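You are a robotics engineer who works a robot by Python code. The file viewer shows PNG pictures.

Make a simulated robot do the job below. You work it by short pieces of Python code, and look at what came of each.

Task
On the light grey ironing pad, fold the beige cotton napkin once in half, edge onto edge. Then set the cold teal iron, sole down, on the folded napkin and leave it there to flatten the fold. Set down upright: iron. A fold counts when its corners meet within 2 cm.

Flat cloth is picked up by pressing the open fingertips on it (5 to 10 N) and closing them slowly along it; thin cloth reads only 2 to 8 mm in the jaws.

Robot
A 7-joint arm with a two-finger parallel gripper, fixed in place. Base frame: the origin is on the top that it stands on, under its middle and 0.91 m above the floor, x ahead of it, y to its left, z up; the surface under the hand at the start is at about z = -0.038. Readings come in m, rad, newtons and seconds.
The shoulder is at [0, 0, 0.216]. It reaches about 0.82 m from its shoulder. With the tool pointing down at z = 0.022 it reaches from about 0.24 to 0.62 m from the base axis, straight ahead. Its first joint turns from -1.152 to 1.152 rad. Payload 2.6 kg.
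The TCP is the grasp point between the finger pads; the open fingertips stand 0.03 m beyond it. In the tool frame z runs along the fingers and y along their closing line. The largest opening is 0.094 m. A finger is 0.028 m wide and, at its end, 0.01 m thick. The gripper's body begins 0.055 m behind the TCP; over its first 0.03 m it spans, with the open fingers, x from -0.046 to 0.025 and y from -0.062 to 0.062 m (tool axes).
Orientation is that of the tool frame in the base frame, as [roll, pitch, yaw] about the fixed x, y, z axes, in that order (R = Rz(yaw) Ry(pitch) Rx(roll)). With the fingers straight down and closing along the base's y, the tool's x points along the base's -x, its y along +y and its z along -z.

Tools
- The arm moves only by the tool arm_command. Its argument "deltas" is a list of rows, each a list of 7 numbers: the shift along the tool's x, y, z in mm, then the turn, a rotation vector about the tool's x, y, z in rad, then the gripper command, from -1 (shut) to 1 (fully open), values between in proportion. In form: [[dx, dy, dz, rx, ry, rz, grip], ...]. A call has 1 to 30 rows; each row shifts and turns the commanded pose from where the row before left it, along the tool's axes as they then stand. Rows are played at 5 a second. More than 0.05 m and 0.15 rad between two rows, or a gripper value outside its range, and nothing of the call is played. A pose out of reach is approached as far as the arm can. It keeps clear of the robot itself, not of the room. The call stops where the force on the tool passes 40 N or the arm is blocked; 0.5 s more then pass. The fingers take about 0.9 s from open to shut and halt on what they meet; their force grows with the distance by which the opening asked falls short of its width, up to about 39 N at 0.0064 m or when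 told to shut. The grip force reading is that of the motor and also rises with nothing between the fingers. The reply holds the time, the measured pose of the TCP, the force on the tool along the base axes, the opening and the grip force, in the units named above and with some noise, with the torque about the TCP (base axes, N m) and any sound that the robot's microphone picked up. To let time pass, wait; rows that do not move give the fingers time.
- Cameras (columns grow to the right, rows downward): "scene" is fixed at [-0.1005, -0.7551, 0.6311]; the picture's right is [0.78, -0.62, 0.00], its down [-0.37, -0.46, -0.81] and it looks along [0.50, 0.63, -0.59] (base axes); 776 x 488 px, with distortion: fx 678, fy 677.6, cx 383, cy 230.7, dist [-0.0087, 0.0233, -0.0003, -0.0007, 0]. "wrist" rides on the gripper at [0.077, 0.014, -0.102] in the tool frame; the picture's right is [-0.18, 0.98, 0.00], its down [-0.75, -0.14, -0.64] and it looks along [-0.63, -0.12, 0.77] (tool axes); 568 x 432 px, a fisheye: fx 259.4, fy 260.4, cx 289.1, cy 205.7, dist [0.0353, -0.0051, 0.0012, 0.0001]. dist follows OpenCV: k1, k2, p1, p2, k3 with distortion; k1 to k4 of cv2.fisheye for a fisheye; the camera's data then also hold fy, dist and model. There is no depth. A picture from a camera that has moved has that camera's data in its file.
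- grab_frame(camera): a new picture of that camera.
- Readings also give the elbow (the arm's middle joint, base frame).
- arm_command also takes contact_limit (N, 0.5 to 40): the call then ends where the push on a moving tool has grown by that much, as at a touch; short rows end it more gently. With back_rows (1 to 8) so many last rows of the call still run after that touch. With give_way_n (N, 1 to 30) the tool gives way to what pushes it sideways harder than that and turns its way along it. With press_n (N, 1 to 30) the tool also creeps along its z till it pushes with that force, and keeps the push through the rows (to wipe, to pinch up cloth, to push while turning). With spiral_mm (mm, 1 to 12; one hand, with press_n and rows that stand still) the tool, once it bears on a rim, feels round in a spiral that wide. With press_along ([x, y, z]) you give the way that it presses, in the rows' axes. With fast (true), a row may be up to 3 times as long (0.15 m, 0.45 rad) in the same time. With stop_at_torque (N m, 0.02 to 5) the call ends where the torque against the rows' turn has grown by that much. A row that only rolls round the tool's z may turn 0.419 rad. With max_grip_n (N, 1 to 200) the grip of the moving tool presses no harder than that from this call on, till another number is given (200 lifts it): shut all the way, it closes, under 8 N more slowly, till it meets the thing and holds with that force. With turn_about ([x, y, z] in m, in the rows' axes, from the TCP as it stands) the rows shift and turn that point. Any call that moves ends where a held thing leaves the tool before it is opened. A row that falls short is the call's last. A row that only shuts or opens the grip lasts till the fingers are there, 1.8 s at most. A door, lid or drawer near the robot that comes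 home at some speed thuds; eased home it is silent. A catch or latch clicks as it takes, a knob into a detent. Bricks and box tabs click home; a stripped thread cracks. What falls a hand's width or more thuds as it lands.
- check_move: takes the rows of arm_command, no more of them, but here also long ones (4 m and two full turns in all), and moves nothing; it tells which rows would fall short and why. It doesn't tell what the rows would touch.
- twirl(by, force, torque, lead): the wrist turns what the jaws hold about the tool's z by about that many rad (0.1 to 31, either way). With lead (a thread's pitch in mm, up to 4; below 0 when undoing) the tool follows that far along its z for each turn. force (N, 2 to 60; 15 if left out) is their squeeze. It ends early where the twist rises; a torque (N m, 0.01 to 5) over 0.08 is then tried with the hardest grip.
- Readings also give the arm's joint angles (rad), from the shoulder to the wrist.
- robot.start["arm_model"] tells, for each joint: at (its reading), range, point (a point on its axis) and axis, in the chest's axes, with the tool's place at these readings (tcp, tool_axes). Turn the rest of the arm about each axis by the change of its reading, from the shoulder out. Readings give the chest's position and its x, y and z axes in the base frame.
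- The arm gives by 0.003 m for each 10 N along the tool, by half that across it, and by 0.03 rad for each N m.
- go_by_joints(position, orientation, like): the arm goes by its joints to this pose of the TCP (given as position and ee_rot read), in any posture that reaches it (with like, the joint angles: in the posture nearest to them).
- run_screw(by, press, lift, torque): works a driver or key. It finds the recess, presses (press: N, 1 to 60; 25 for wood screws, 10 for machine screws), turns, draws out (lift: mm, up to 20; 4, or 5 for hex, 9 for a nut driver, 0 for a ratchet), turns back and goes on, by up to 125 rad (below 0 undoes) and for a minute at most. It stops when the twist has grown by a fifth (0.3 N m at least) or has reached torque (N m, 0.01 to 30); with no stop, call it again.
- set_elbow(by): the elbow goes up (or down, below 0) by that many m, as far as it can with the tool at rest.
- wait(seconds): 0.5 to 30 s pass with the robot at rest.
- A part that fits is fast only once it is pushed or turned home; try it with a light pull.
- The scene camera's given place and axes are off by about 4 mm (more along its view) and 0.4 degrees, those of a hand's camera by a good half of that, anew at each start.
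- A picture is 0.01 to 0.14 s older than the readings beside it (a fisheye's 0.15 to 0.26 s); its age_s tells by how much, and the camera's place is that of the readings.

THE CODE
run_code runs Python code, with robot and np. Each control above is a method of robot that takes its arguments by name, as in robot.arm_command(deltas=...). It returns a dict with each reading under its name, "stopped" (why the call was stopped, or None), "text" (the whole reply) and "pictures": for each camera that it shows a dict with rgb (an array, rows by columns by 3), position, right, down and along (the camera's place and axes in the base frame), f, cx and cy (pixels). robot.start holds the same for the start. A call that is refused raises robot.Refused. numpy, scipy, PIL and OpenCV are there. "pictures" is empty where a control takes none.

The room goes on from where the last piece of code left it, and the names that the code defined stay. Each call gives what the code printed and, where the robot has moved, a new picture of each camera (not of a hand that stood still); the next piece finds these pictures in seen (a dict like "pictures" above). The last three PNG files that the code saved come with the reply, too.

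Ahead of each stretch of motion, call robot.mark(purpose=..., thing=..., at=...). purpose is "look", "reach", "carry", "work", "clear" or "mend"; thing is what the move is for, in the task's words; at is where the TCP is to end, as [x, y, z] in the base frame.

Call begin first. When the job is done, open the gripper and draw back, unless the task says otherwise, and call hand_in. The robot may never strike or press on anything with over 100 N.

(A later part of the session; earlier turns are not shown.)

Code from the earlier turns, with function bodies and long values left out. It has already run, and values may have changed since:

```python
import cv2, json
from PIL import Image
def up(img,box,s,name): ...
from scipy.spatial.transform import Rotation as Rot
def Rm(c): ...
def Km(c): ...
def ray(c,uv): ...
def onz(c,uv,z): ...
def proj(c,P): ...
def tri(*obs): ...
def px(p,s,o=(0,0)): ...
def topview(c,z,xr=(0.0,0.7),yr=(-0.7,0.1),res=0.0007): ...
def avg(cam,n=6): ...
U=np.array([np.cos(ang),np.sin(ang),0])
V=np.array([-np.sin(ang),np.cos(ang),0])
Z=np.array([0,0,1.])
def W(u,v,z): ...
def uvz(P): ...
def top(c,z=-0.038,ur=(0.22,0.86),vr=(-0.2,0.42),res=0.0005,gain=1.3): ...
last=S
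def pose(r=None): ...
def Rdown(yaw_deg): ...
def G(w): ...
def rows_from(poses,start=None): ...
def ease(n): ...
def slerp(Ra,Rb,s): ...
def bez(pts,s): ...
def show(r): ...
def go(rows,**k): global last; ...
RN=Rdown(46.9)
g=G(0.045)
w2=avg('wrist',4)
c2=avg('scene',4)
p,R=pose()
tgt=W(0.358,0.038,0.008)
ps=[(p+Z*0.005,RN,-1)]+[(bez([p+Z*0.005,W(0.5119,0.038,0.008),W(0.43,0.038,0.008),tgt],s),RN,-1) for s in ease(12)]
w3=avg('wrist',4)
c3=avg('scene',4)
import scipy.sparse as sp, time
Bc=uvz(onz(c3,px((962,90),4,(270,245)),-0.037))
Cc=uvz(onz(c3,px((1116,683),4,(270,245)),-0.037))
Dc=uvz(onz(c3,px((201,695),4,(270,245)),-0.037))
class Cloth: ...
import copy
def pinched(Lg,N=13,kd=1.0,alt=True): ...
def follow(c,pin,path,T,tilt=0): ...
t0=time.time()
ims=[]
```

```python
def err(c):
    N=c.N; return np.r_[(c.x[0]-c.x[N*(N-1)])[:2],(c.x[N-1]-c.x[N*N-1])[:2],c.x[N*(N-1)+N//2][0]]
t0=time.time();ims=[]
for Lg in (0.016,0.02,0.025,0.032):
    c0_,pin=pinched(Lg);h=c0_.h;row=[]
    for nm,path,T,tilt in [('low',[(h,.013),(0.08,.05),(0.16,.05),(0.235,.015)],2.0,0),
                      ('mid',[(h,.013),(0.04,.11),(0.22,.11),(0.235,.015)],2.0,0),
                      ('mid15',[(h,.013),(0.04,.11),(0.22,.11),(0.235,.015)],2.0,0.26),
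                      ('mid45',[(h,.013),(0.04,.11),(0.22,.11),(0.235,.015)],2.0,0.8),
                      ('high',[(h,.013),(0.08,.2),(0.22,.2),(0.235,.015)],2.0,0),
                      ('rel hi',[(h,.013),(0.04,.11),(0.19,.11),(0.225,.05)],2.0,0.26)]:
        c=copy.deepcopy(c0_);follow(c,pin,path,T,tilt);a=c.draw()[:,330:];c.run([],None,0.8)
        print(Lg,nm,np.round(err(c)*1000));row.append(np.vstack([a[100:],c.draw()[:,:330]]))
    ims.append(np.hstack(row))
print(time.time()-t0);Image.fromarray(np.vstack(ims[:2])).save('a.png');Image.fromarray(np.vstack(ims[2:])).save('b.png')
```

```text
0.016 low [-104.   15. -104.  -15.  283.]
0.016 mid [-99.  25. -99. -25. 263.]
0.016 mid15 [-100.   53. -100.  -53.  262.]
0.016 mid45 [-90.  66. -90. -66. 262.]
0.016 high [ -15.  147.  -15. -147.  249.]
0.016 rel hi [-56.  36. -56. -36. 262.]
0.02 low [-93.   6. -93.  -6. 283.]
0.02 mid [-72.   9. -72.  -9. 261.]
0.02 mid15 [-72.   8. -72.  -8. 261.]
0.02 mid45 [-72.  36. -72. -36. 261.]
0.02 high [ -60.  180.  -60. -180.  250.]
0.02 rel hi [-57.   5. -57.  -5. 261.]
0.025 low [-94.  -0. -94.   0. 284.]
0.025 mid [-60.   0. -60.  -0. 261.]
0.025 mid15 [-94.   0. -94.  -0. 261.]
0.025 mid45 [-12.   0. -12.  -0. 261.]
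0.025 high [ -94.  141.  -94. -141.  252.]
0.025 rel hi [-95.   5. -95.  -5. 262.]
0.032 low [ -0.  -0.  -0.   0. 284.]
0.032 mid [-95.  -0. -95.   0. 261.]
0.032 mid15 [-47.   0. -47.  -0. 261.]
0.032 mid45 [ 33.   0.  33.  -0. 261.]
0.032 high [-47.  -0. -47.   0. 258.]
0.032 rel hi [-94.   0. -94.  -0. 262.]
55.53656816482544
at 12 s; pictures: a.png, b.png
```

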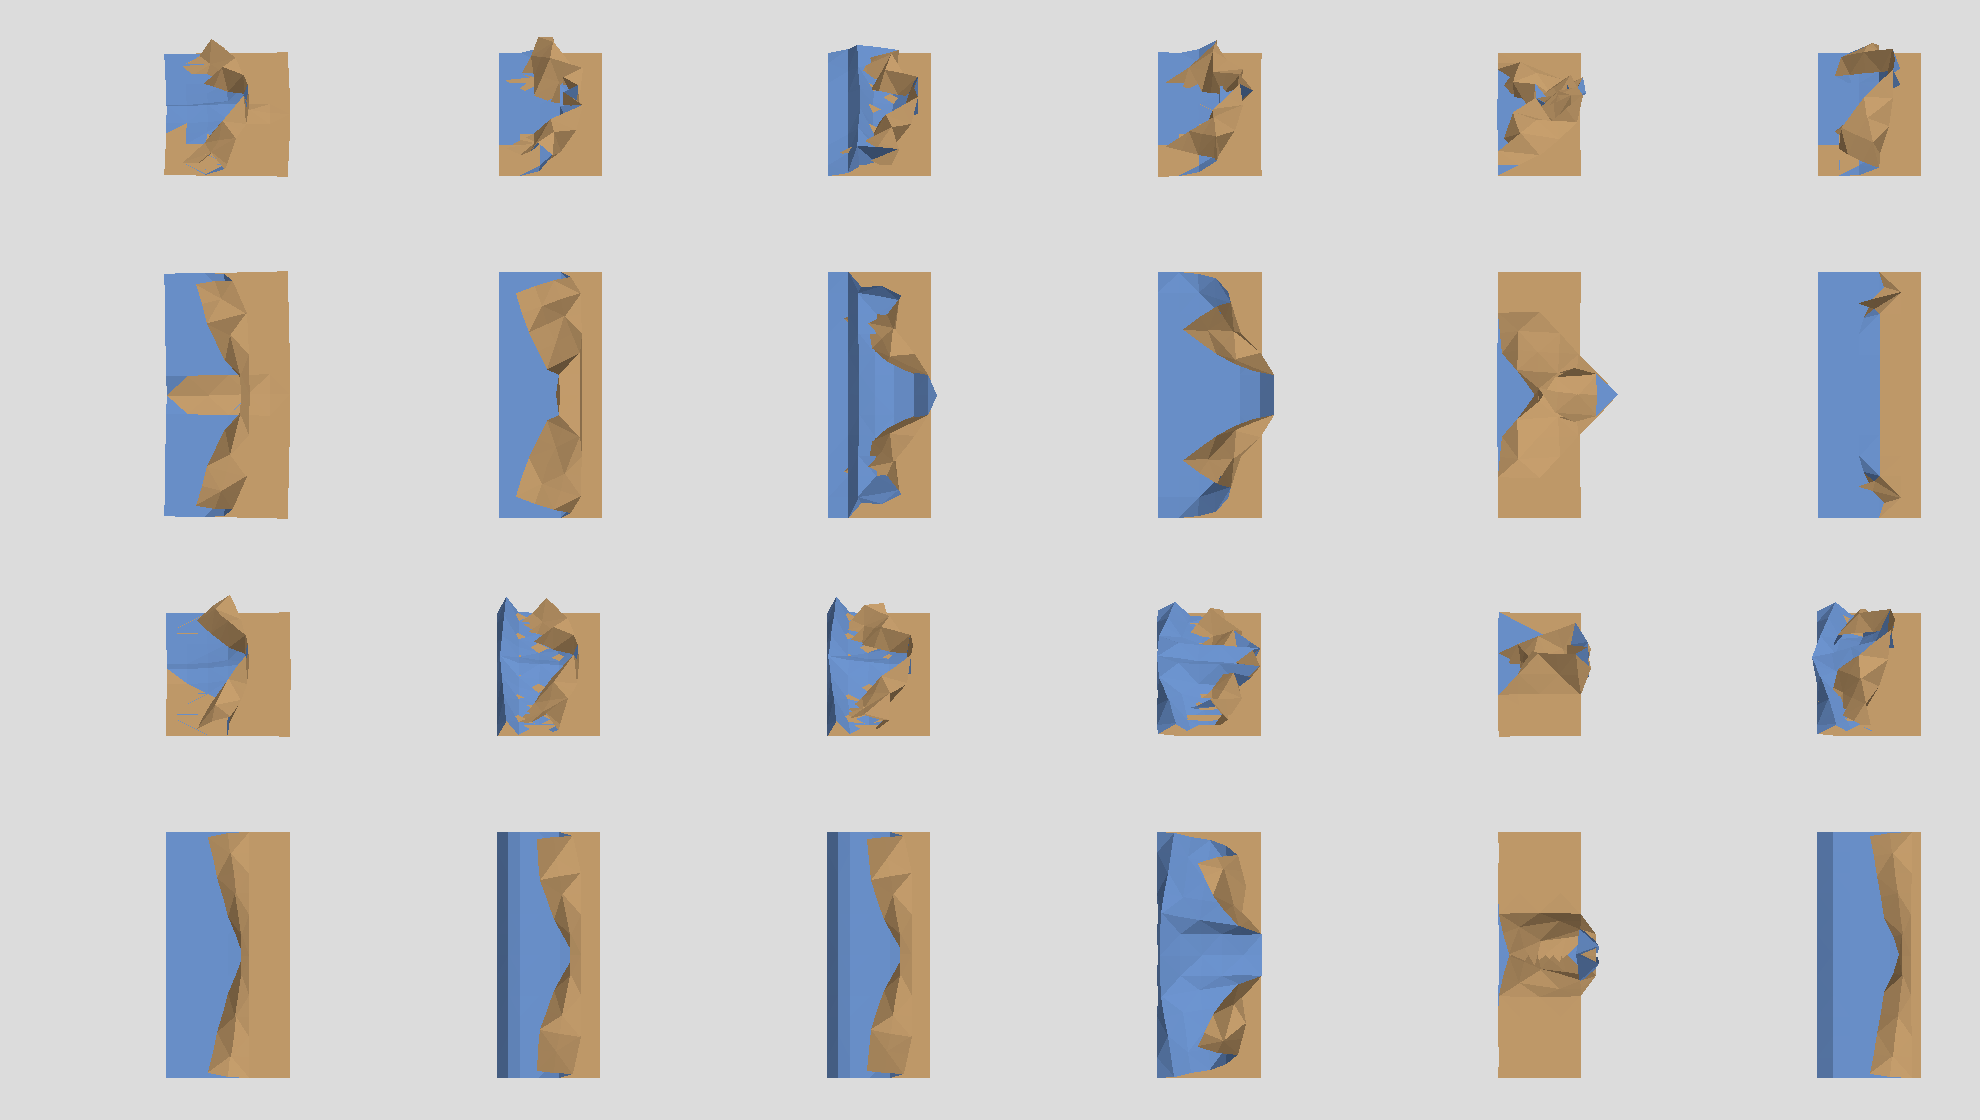

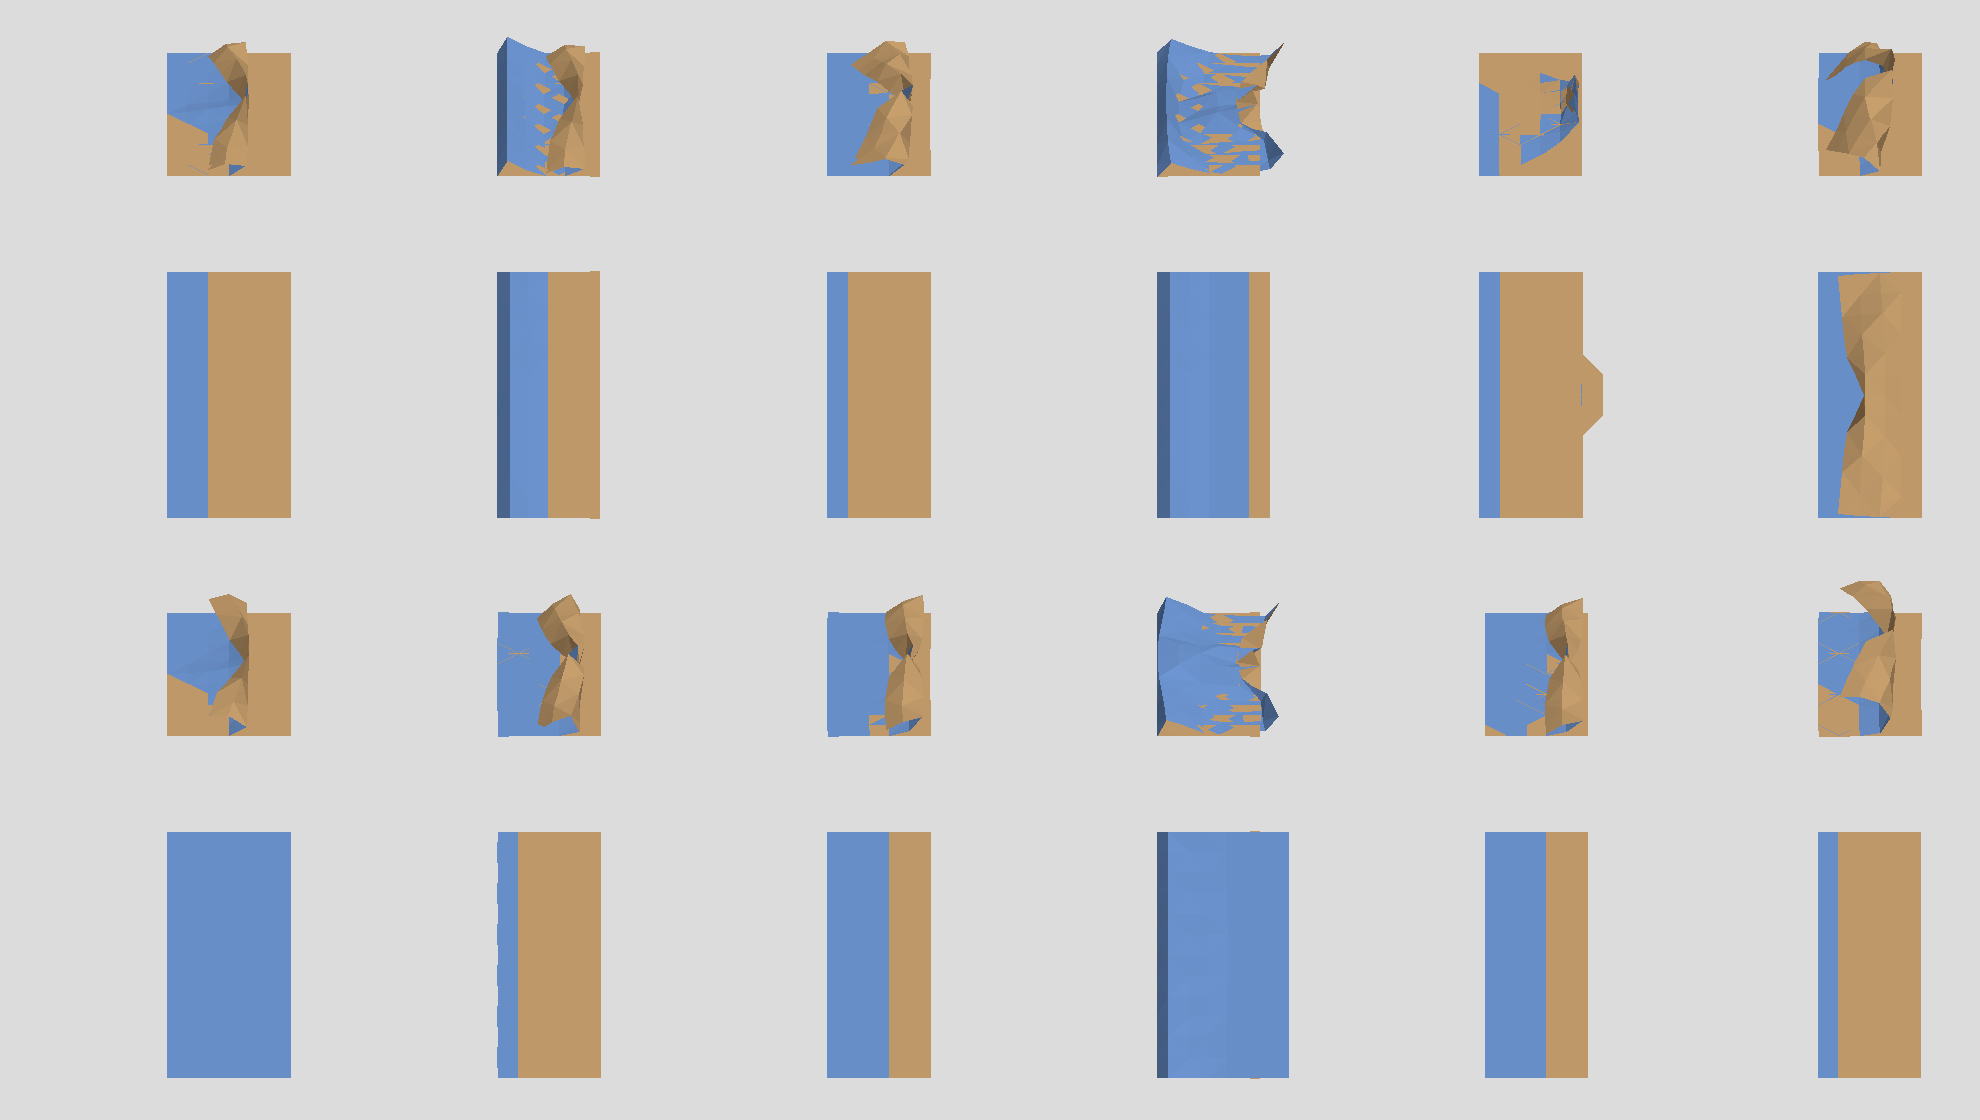

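```python
import os; print(os.cpu_count())
def Rt(phi,yaw=5.2):  # fingers lean back toward the crease by phi
    return Rot.from_euler('z',yaw,degrees=True)*Rot.from_rotvec(V*np.radians(phi))*RN
print(uvz(Rt(30).apply([0,0,1])))
for u,hh in [(0.55,0.015),(0.52,0.015),(0.49,0.015),(0.47,0.015),(0.45,0.015),(0.45,0.06),(0.42,0.06)]:
    best=None
    for phi in range(0,65,5):
        R=Rt(phi);tip=W(u,0.06,-0.037+hh);q=tip-R.apply([0,0,0.03])
        t=robot.check_move(deltas=rows_from([(W(0.40,0.05,0.06),Rt(phi/2),-1),(q,R,-1)]))['text']
        if t.startswith('every'): best=phi
        else: break
    print(u,hh,best,t[:150])
def follow2(c,pin,path,T,tilts):
    x0=c.x[pin].copy();b=(x0[0]+x0[2])/2
    def fn(t):
        s=0.5-0.5*np.cos(np.pi*t);a=np.radians(np.interp(s,np.linspace(0,1,len(tilts)),tilts));ca,sa=np.cos(a),np.sin(a)
        q=bez(path,s);return (x0-b)@np.array([[ca,0,-sa],[0,1,0],[sa,0,ca]])+[q[0],0,q[1]]
    c.run(pin,fn,T)
ims=[]
for Lg in (0.02,0.025,0.032):
    c0_,pin=pinched(Lg);h=c0_.h;row=[]
    low=[(h,.013),(0.08,.06),(0.17,.06),(0.235,.015)]
    for nm,path,tl in [('15',low,[0,15]),('50-15',low,[0,50,50,15]),('35',low,[0,35]),('55-35',low,[0,55,55,35]),('55',low,[0,55,55,55]),('35hi',[(h,.013),(0.08,.06),(0.17,.06),(0.23,.035)],[0,55,55,35])]:
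        c=copy.deepcopy(c0_);follow2(c,pin,path,1.8,tl);a=c.draw()[:,330:];c.run([],None,0.6)
        print(Lg,nm,np.round(err(c)*1000));row.append(np.vstack([a[100:],c.draw()[50:,:330]]))
    ims.append(np.hstack(row))
Image.fromarray(np.vstack(ims)).save('a.png')
```

```text
2
[-0.4979 -0.0453 -0.866 ]
0.55 0.015 15 would fall short: row 2 (row 2: the arm is stretched; short by 0.011 m and 0.017 rad; no clear posture reaches the last pose from here; it does with t
0.52 0.015 25 would fall short: row 2 (row 2: the arm is stretched; short by 0.018 m and 0.035 rad; no clear posture reaches the last pose from here; it does with t
0.49 0.015 30 would fall short: row 2 (row 2: the arm is stretched; short by 0.006 m and 0.017 rad; no clear posture reaches the last pose from here; it does with t
0.47 0.015 35 would fall short: row 2 (row 2: the arm is stretched; short by 0.004 m and 0.017 rad; no clear posture reaches the last pose from here; it does with t
0.45 0.015 40 would fall short: row 2 (row 2: the arm is stretched; short by 0.004 m and 0.017 rad; another posture of the arm reaches the last pose)
0.45 0.06 45 would fall short: row 2 (row 2: the arm is stretched; short by 0.011 m and 0.07 rad; no clear posture reaches the last pose from here; it does with th
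0.42 0.06 50 would fall short: row 2 (row 2: joint 6 at its end (1 is at the shoulder); short by 0.005 m and 0.052 rad; no clear posture reaches the last pose from
0.02 15 [-30.  -0. -30.   0. 265.]
0.02 50-15 [-47.   2. -47.  -2. 282.]
0.02 35 [-138.   70. -138.  -70.  284.]
0.02 55-35 [-47.  -0. -47.   0. 283.]
0.02 55 [-47.  -0. -47.   0. 283.]
0.02 35hi [-46.   2. -46.  -2. 283.]
0.025 15 [-35.   0. -35.  -0. 284.]
0.025 50-15 [-64.  13. -64. -13. 284.]
0.025 35 [-47.   1. -47.  -1. 283.]
0.025 55-35 [-83.  24. -83. -24. 283.]
0.025 55 [-84.  20. -84. -20. 283.]
0.025 35hi [-78.  38. -78. -38. 276.]
0.032 15 [  0.   0.   0.  -0. 283.]
0.032 50-15 [  0.   0.   0.  -0. 283.]
0.032 35 [-43.   1. -43.  -1. 284.]
0.032 55-35 [-64.  11. -64. -11. 283.]
0.032 55 [-46.   1. -46.  -1. 283.]
0.032 35hi [ -0.  -0.  -0.   0. 265.]
at 12 s; pictures: scene, wrist, a.png
```

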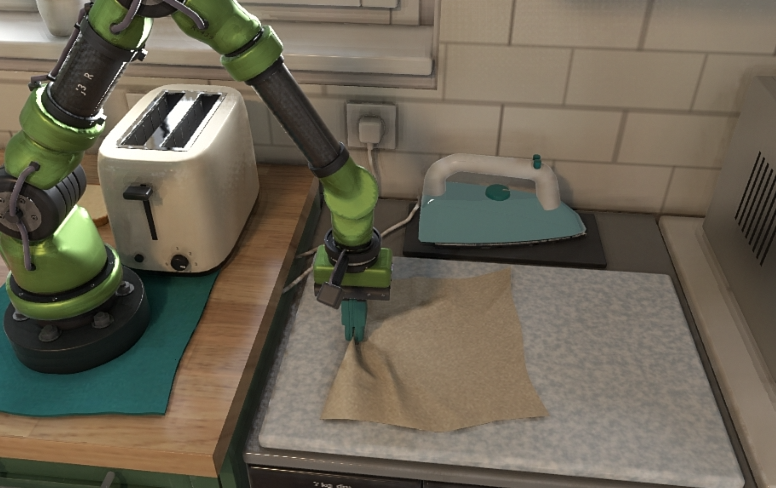

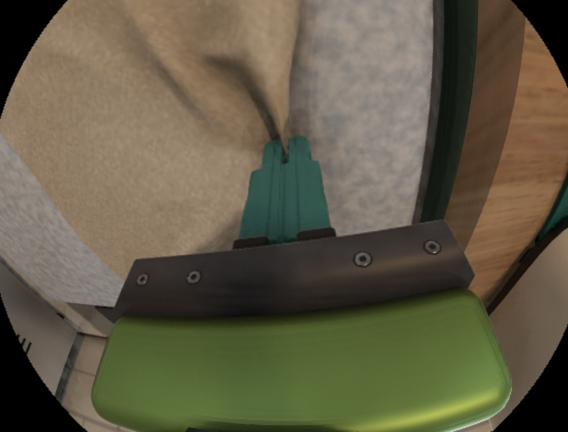

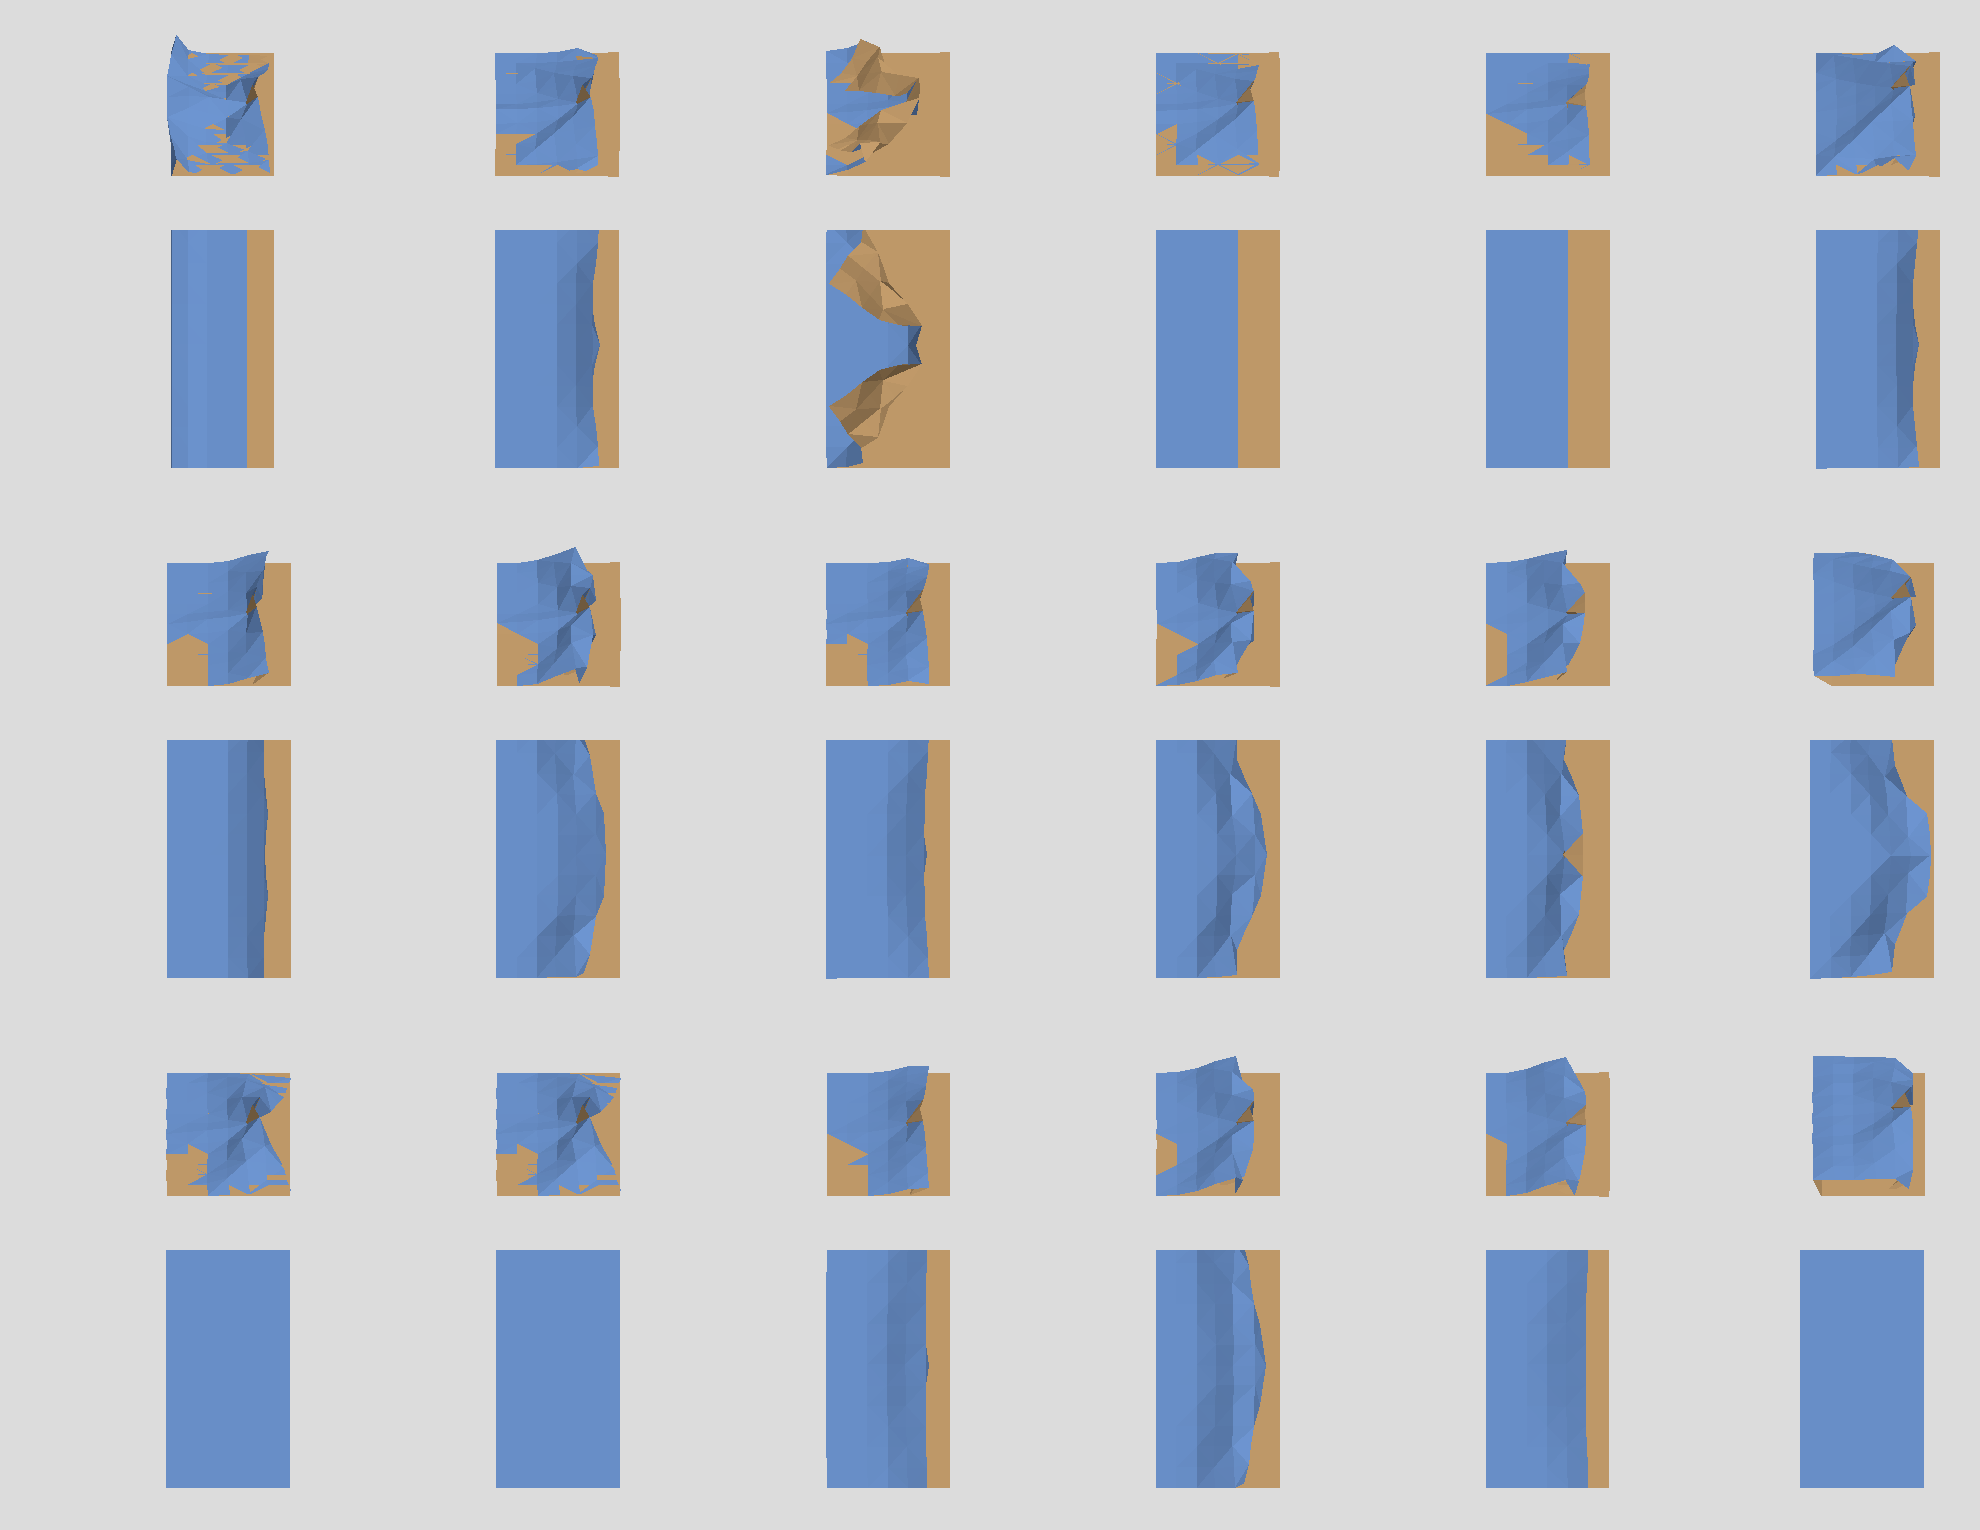

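```python
E=Rot.from_euler('z',5.2,degrees=True).apply(U); Nn=np.cross(Z,E); ZP=-0.037
def tipof(r=None):
    p,R=pose(r); return p+R.apply([0,0,0.03])
def tcp(tip,R): return tip-R.apply([0,0,0.03])
p,R=pose(); tip0=tipof(); print(uvz(tip0))
def F(e,n,h): q=tip0+E*e+Nn*n; q[2]=ZP+h; return q
Re=Rt(12,3.5); end=F(0.10,0.005,0.066)
robot.mark(purpose='work',thing='beige cotton napkin',at=list(map(float,tcp(end,Re))))
ps=[]
for s in ease(9):
    Q=slerp(R,Re,s); ps.append((tcp(bez([tip0,F(0.015,0,0.045),F(0.05,0.003,0.066),end],s),Q),Q,-1))
go(rows_from(ps))
w4=avg('wrist',4); c4=avg('scene',4)
up(c4['rgb'],(300,225,620,465),4,'a.png'); Image.fromarray(top(c4,ur=(0.22,0.72),vr=(-0.17,0.25))).save('b.png'); up(w4['rgb'],(0,0,568,330),3,'c.png')
```

```text
[ 0.3555  0.039  -0.0238]
stopped None t 14.2 uvz [0.4629 0.0542 0.0582] rot [2.936, -0.005, -2.26] F [-0.1, 0.0, 0.3] M [0.0, -0.03, -0.02] w 0.0016 gf 39.2 q [0.716, 0.794, 0.119, 1.41, -0.468, 1.358, -1.845]
  > joints allow a turn about the tool's z of: [6.283, -1.396]
at 14 s; pictures: scene, wrist, a.png, b.png, c.png
```

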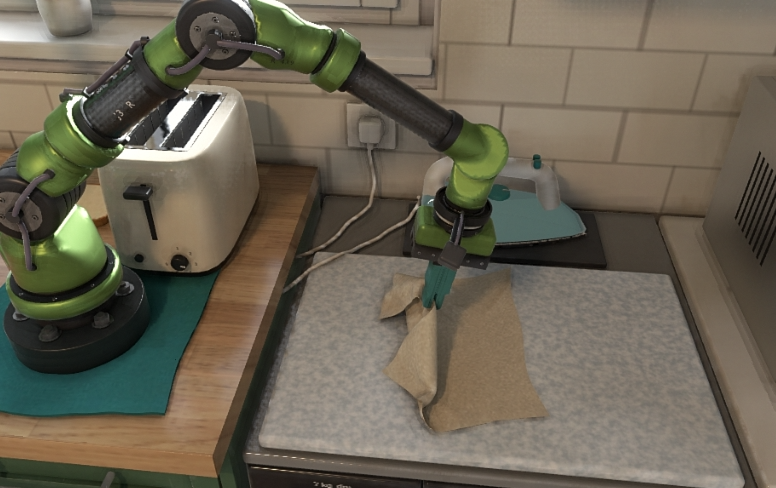

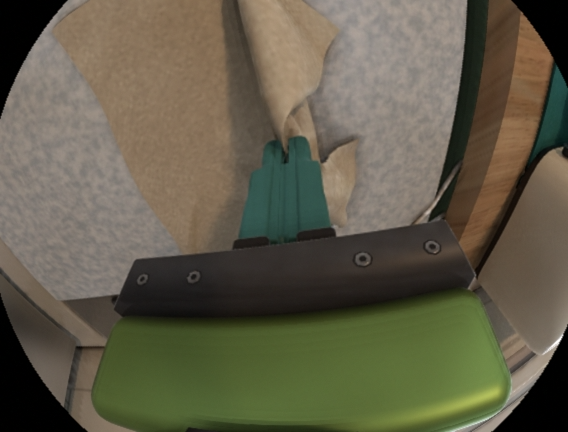

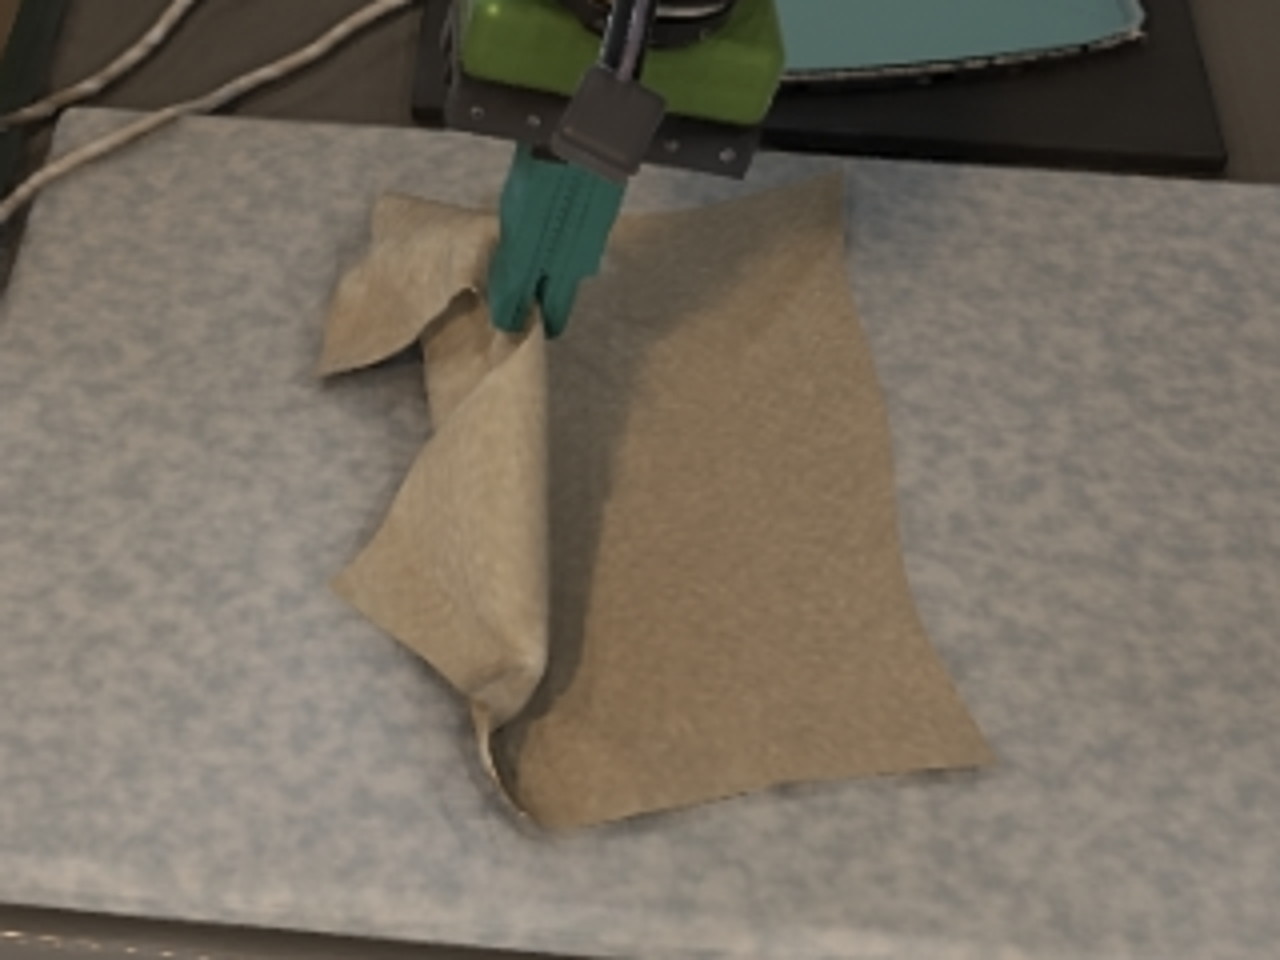

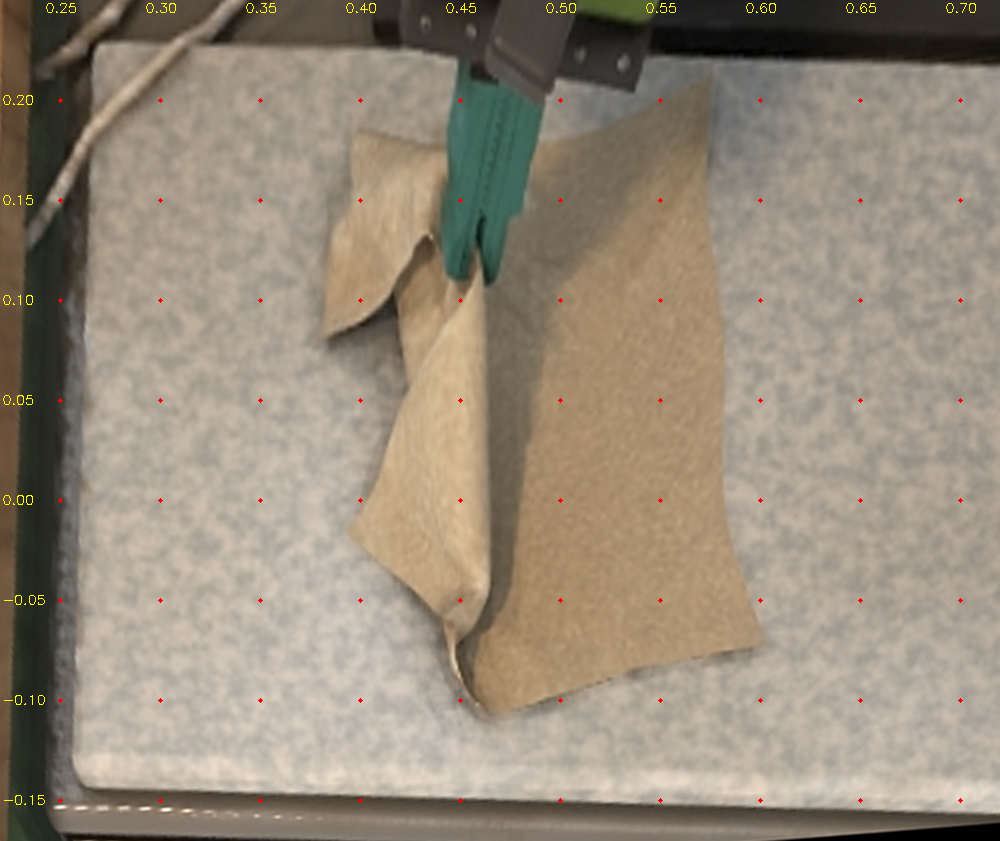

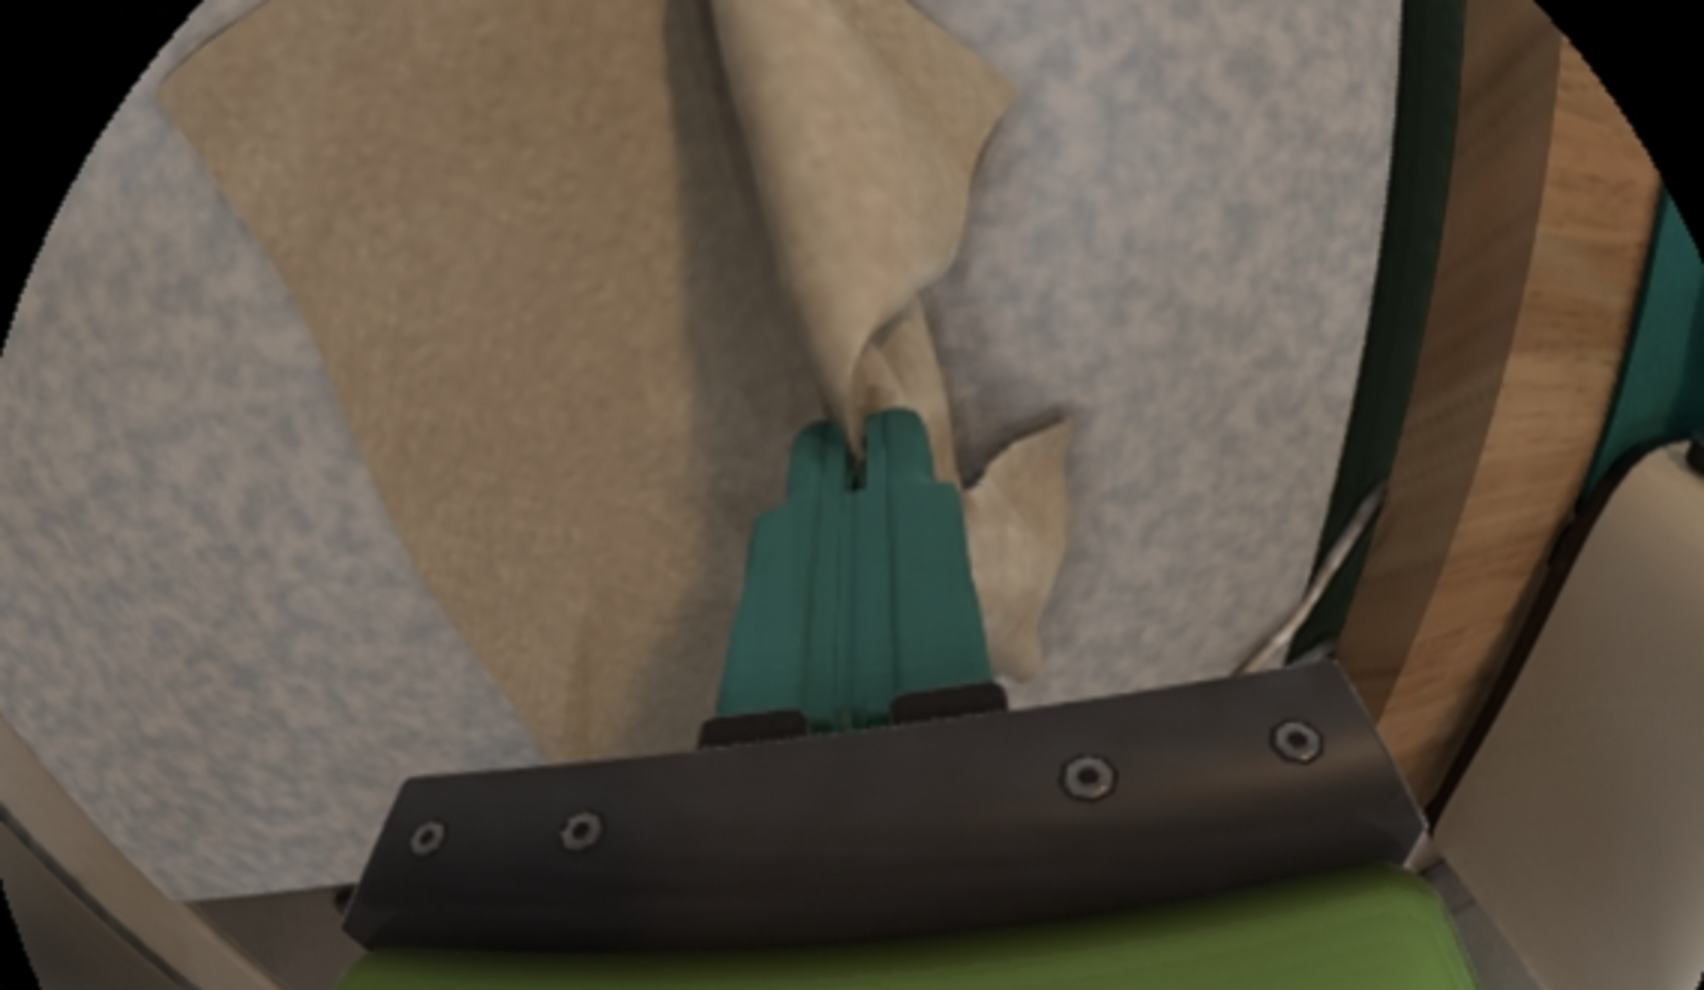

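```python
for k,a,b in [('A',(320,378),(1071,418)),('D',(332,583),(1020,93)),('C',(996,764),(157,93))]:
    P,e=tri((c4,px(a,4,(300,225))),(w4,px(b,3))); print(k,uvz(P),e)
from scipy.spatial import cKDTree
class Cloth2(Cloth):
    def __init__(s,N=15,Lg=0.015,lin=False,mu=0.6,muc=0.5,**k):
        Cloth.__init__(s,N,Lg=Lg,mu=mu,**k);s.muc=muc;s.lin=lin;s.X0=s.x.copy();s.th=0.003
        E={}
        for t in s.T:
            for a in range(3): E.setdefault(tuple(sorted((t[a],t[(a+1)%3]))),[]).append(t[(a+2)%3])
        s.H=np.array([[a,b,*o] for (a,b),o in E.items() if len(o)==2]);s.kb=Lg**3*9.81/s.h**4
        s.k=s.k*0.6;s.sg={}
    def cand(s):
        x=s.x;cen=x[s.T].mean(1);m=cKDTree(x).sparse_distance_matrix(cKDTree(cen),s.h*0.9,output_type='ndarray')
        i,t=m['i'],m['j'];ok=np.linalg.norm(s.X0[i]-s.X0[s.T[t]].mean(1),axis=1)>s.h*1.1;i,t=i[ok],t[ok]
        a,b,c=x[s.T[t,0]],x[s.T[t,1]],x[s.T[t,2]];n=np.cross(b-a,c-a);A=np.linalg.norm(n,axis=1);n/=A[:,None];p=x[i]
        w=np.c_[(np.cross(b-p,c-p)*n).sum(1),(np.cross(c-p,a-p)*n).sum(1),(np.cross(a-p,b-p)*n).sum(1)]/A[:,None];d=((p-a)*n).sum(1)
        ok=(w.min(1)>-0.08)&(abs(d)<0.008);i,t,w,n,d=i[ok],t[ok],w[ok],n[ok],d[ok]
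        sg=np.array([s.sg.get((u,v),1. if dd>=0 else -1.) for u,v,dd in zip(i,t,d)]);s.sg={(u,v):q for u,v,q in zip(i,t,sg)}
        if len(i)==0: return None
        r=np.arange(len(i));M=sp.csr_matrix((np.r_[np.ones(len(i)),-w.T.ravel()],(np.tile(r,4),np.r_[i,s.T[t].T.ravel()])),shape=(len(i),len(x)))
        return M,M.T.tocsr(),n*sg[:,None]
    def bend(s):
        x=s.x;H=s.H;x0,x1,x2,x3=x[H[:,0]],x[H[:,1]],x[H[:,2]],x[H[:,3]];e=x1-x0;l=np.linalg.norm(e,axis=1)[:,None];eu=e/l
        n1=np.cross(e,x2-x0);n2=np.cross(x3-x0,e);a1=np.linalg.norm(n1,axis=1)[:,None];a2=np.linalg.norm(n2,axis=1)[:,None];n1/=a1;n2/=a2
        th=np.arctan2((np.cross(n2,n1)*eu).sum(1),(n1*n2).sum(1))[:,None]
        g2=n1*l/a1;g3=n2*l/a2;t2=((x2-x0)*eu).sum(1)[:,None]/l;t3=((x3-x0)*eu).sum(1)[:,None]/l
        q=-s.kb*l*l*th;f=np.zeros_like(x)
        for ix,g in((0,-(1-t2)*g2-(1-t3)*g3),(1,-t2*g2-t3*g3),(2,g2),(3,g3)): np.add.at(f,H[:,ix],q*g)
        return f
    def run(s,pin,fn,T,dt=5e-4):
        n=int(T/dt);x,v=s.x,s.v
        for it in range(n):
            if it%8==0: C=s.cand()
            if s.lin and it%4==0: fb=s.bend()
            d=s.D@x;l=np.sqrt((d*d).sum(1));u=d/l[:,None];dv=((s.D@v)*u).sum(1)
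            a=-s.Dt@(u*(s.k*(l-s.l0)+40*dv)[:,None])-5*v;a[:,2]-=9.81
            a+=(fb-s.Q@(0.008*v)) if s.lin else -s.Q@(x+0.004*v)
            if C is not None:
                M,Mt,nn=C;g=((M@x)*nn).sum(1);rv=M@v;vn=(rv*nn).sum(1)
                f=np.where(g<s.th,np.clip(4e4*(s.th-g)-60*vn,0,300),0);vt=rv-vn[:,None]*nn;sp_=np.sqrt((vt*vt).sum(1))+1e-9
                a+=Mt@(nn*f[:,None]-vt*np.minimum(s.muc*f/sp_,300)[:,None])
            v+=a*dt
            jn=np.maximum(0,-(x[:,2]/dt+v[:,2]));v[:,2]+=jn
            vt=np.hypot(v[:,0],v[:,1])+1e-12;v[:,:2]*=np.maximum(0,1-s.mu*jn/vt)[:,None]
            if len(pin): v[pin]=(fn((it+1)/n)-x[pin])/dt
            x+=v*dt
def sofar(**k):
    c=Cloth2(**k);N=c.N;m=N//2;pin=[m,N+m,2*N+m];h=c.h
    c.run(pin,lambda t:np.array([[h-h*np.cos(t*1.48),0,0],[h,0,h*np.sin(t*1.48)],[h+h*np.cos(t*1.48),0,0]]),0.5)
    x0=c.x[pin].copy();c.run(pin,lambda t:x0+[0,0,0.013*min(1,3*t)]+np.array([-0.02*t,0,0]),0.5);c.x[:,0]+=0.02
    follow2(c,pin,[(h,.013),(h+0.015,.045),(h+0.05,.066),(h+0.1,.066)],1.4,[0,12]);x0=c.x[pin].copy();c.run(pin,lambda t:x0,0.2)
    return c,pin
t0=time.time();ims=[];SM={}
for lin in(False,True):
    row=[]
    for Lg in(0.010,0.013,0.017):
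        c,pin=sofar(N=13,Lg=Lg,lin=lin);SM[lin,Lg]=(c,pin);row.append(c.draw());print(lin,Lg,c.x[0]-c.x[pin[0]],c.x[12]-c.x[pin[0]])
    ims.append(np.hstack(row))
print(time.time()-t0);Image.fromarray(np.vstack(ims)).save('a.png')
```

```text
A [ 0.3827  0.0817 -0.0395] [0.0002 0.0002]
D [ 0.3946 -0.0144 -0.0391] [0.0002 0.0002]
C [ 0.6036 -0.0728 -0.0356] [0.0022 0.0022]
False 0.01 [-0.0714 -0.0531 -0.0664] [-0.0714  0.0531 -0.0664]
False 0.013 [-0.0536 -0.0651 -0.0664] [-0.0536  0.0651 -0.0664]
False 0.017 [-0.0572 -0.0628 -0.0664] [-0.0572  0.0628 -0.0664]
True 0.01 [-0.0681 -0.0601 -0.0664] [-0.0678  0.06   -0.0664]
True 0.013 [-0.0675 -0.0612 -0.0664] [-0.0673  0.0616 -0.0664]
True 0.017 [-0.0627 -0.06   -0.0664] [-0.0627  0.06   -0.0664]
26.50184178352356
at 14 s; pictures: a.png
```

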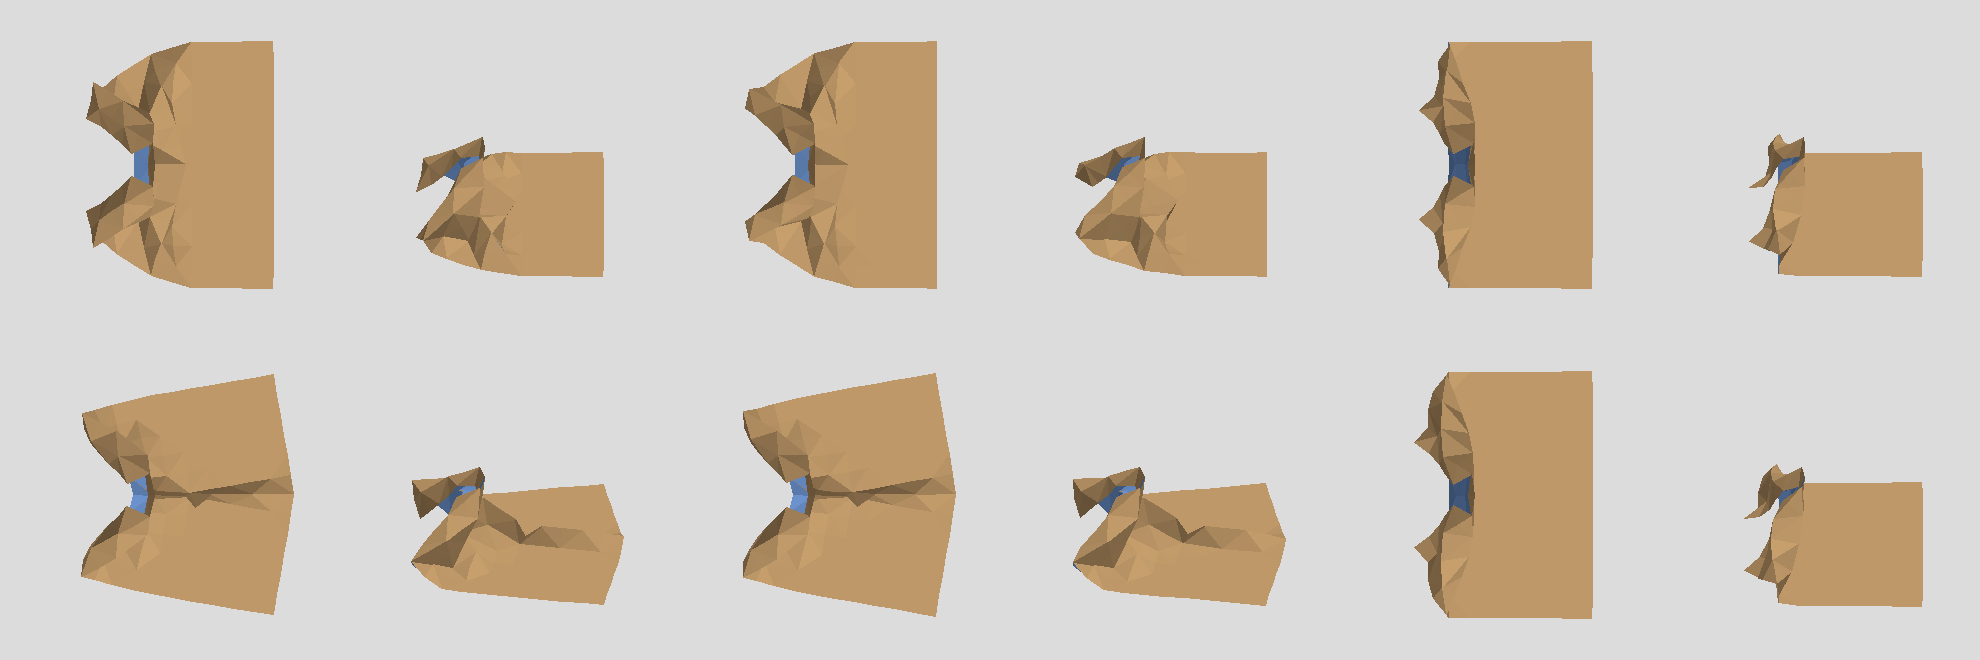

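```python
def carry(c,vi,tgt,H=0.06,T=1.6):
    x0=c.x[vi].copy();tgt=np.array(tgt,float)
    c.run([vi],lambda t:bez([x0,x0+[0,0,H*1.3]+(tgt-x0)*.2,tgt+[0,0,H*1.3]-(tgt-x0)*.2,tgt],0.5-0.5*np.cos(np.pi*t))[None],T)
t0=time.time();ims=[]
for lin in(False,True):
    c0_,pin=SM[lin,0.017];h=c0_.h;N=13;row=[]
    c=copy.deepcopy(c0_);follow2(c,pin,[(h+.1,.066),(0.19,.06),(0.215,.018)],1.0,[0,3]);row.append(c.draw()[:,:330]);c.run([],None,0.6);row.append(c.draw()[:,:330]);print('full',err(c))
    c=copy.deepcopy(c0_);follow2(c,pin,[(h+.1,.066),(h+.12,.05),(h+.12,.02)],0.7,[0,3]);c.run([],None,0.5);row.append(c.draw()[:,:330])
    carry(c,N-1,c.x[N*N-1]+[0,0,0.008]);c.run([],None,0.3);row.append(c.draw()[:,:330])
    carry(c,0,c.x[N*(N-1)]+[0,0,0.008]);c.run([],None,0.3);row.append(c.draw());print('corners',err(c))
    ims.append(np.hstack(row))
print(time.time()-t0);Image.fromarray(np.vstack(ims)).save('a.png')
```

```text
full [-0.0943  0.     -0.0943 -0.      0.2637]
corners [-0.0004 -0.0006  0.     -0.001   0.2742]
full [-0.0943  0.0003 -0.0943 -0.0003  0.2638]
corners [ 0.      0.0011 -0.0018  0.0009  0.2704]
33.623799085617065
at 14 s; pictures: a.png
```

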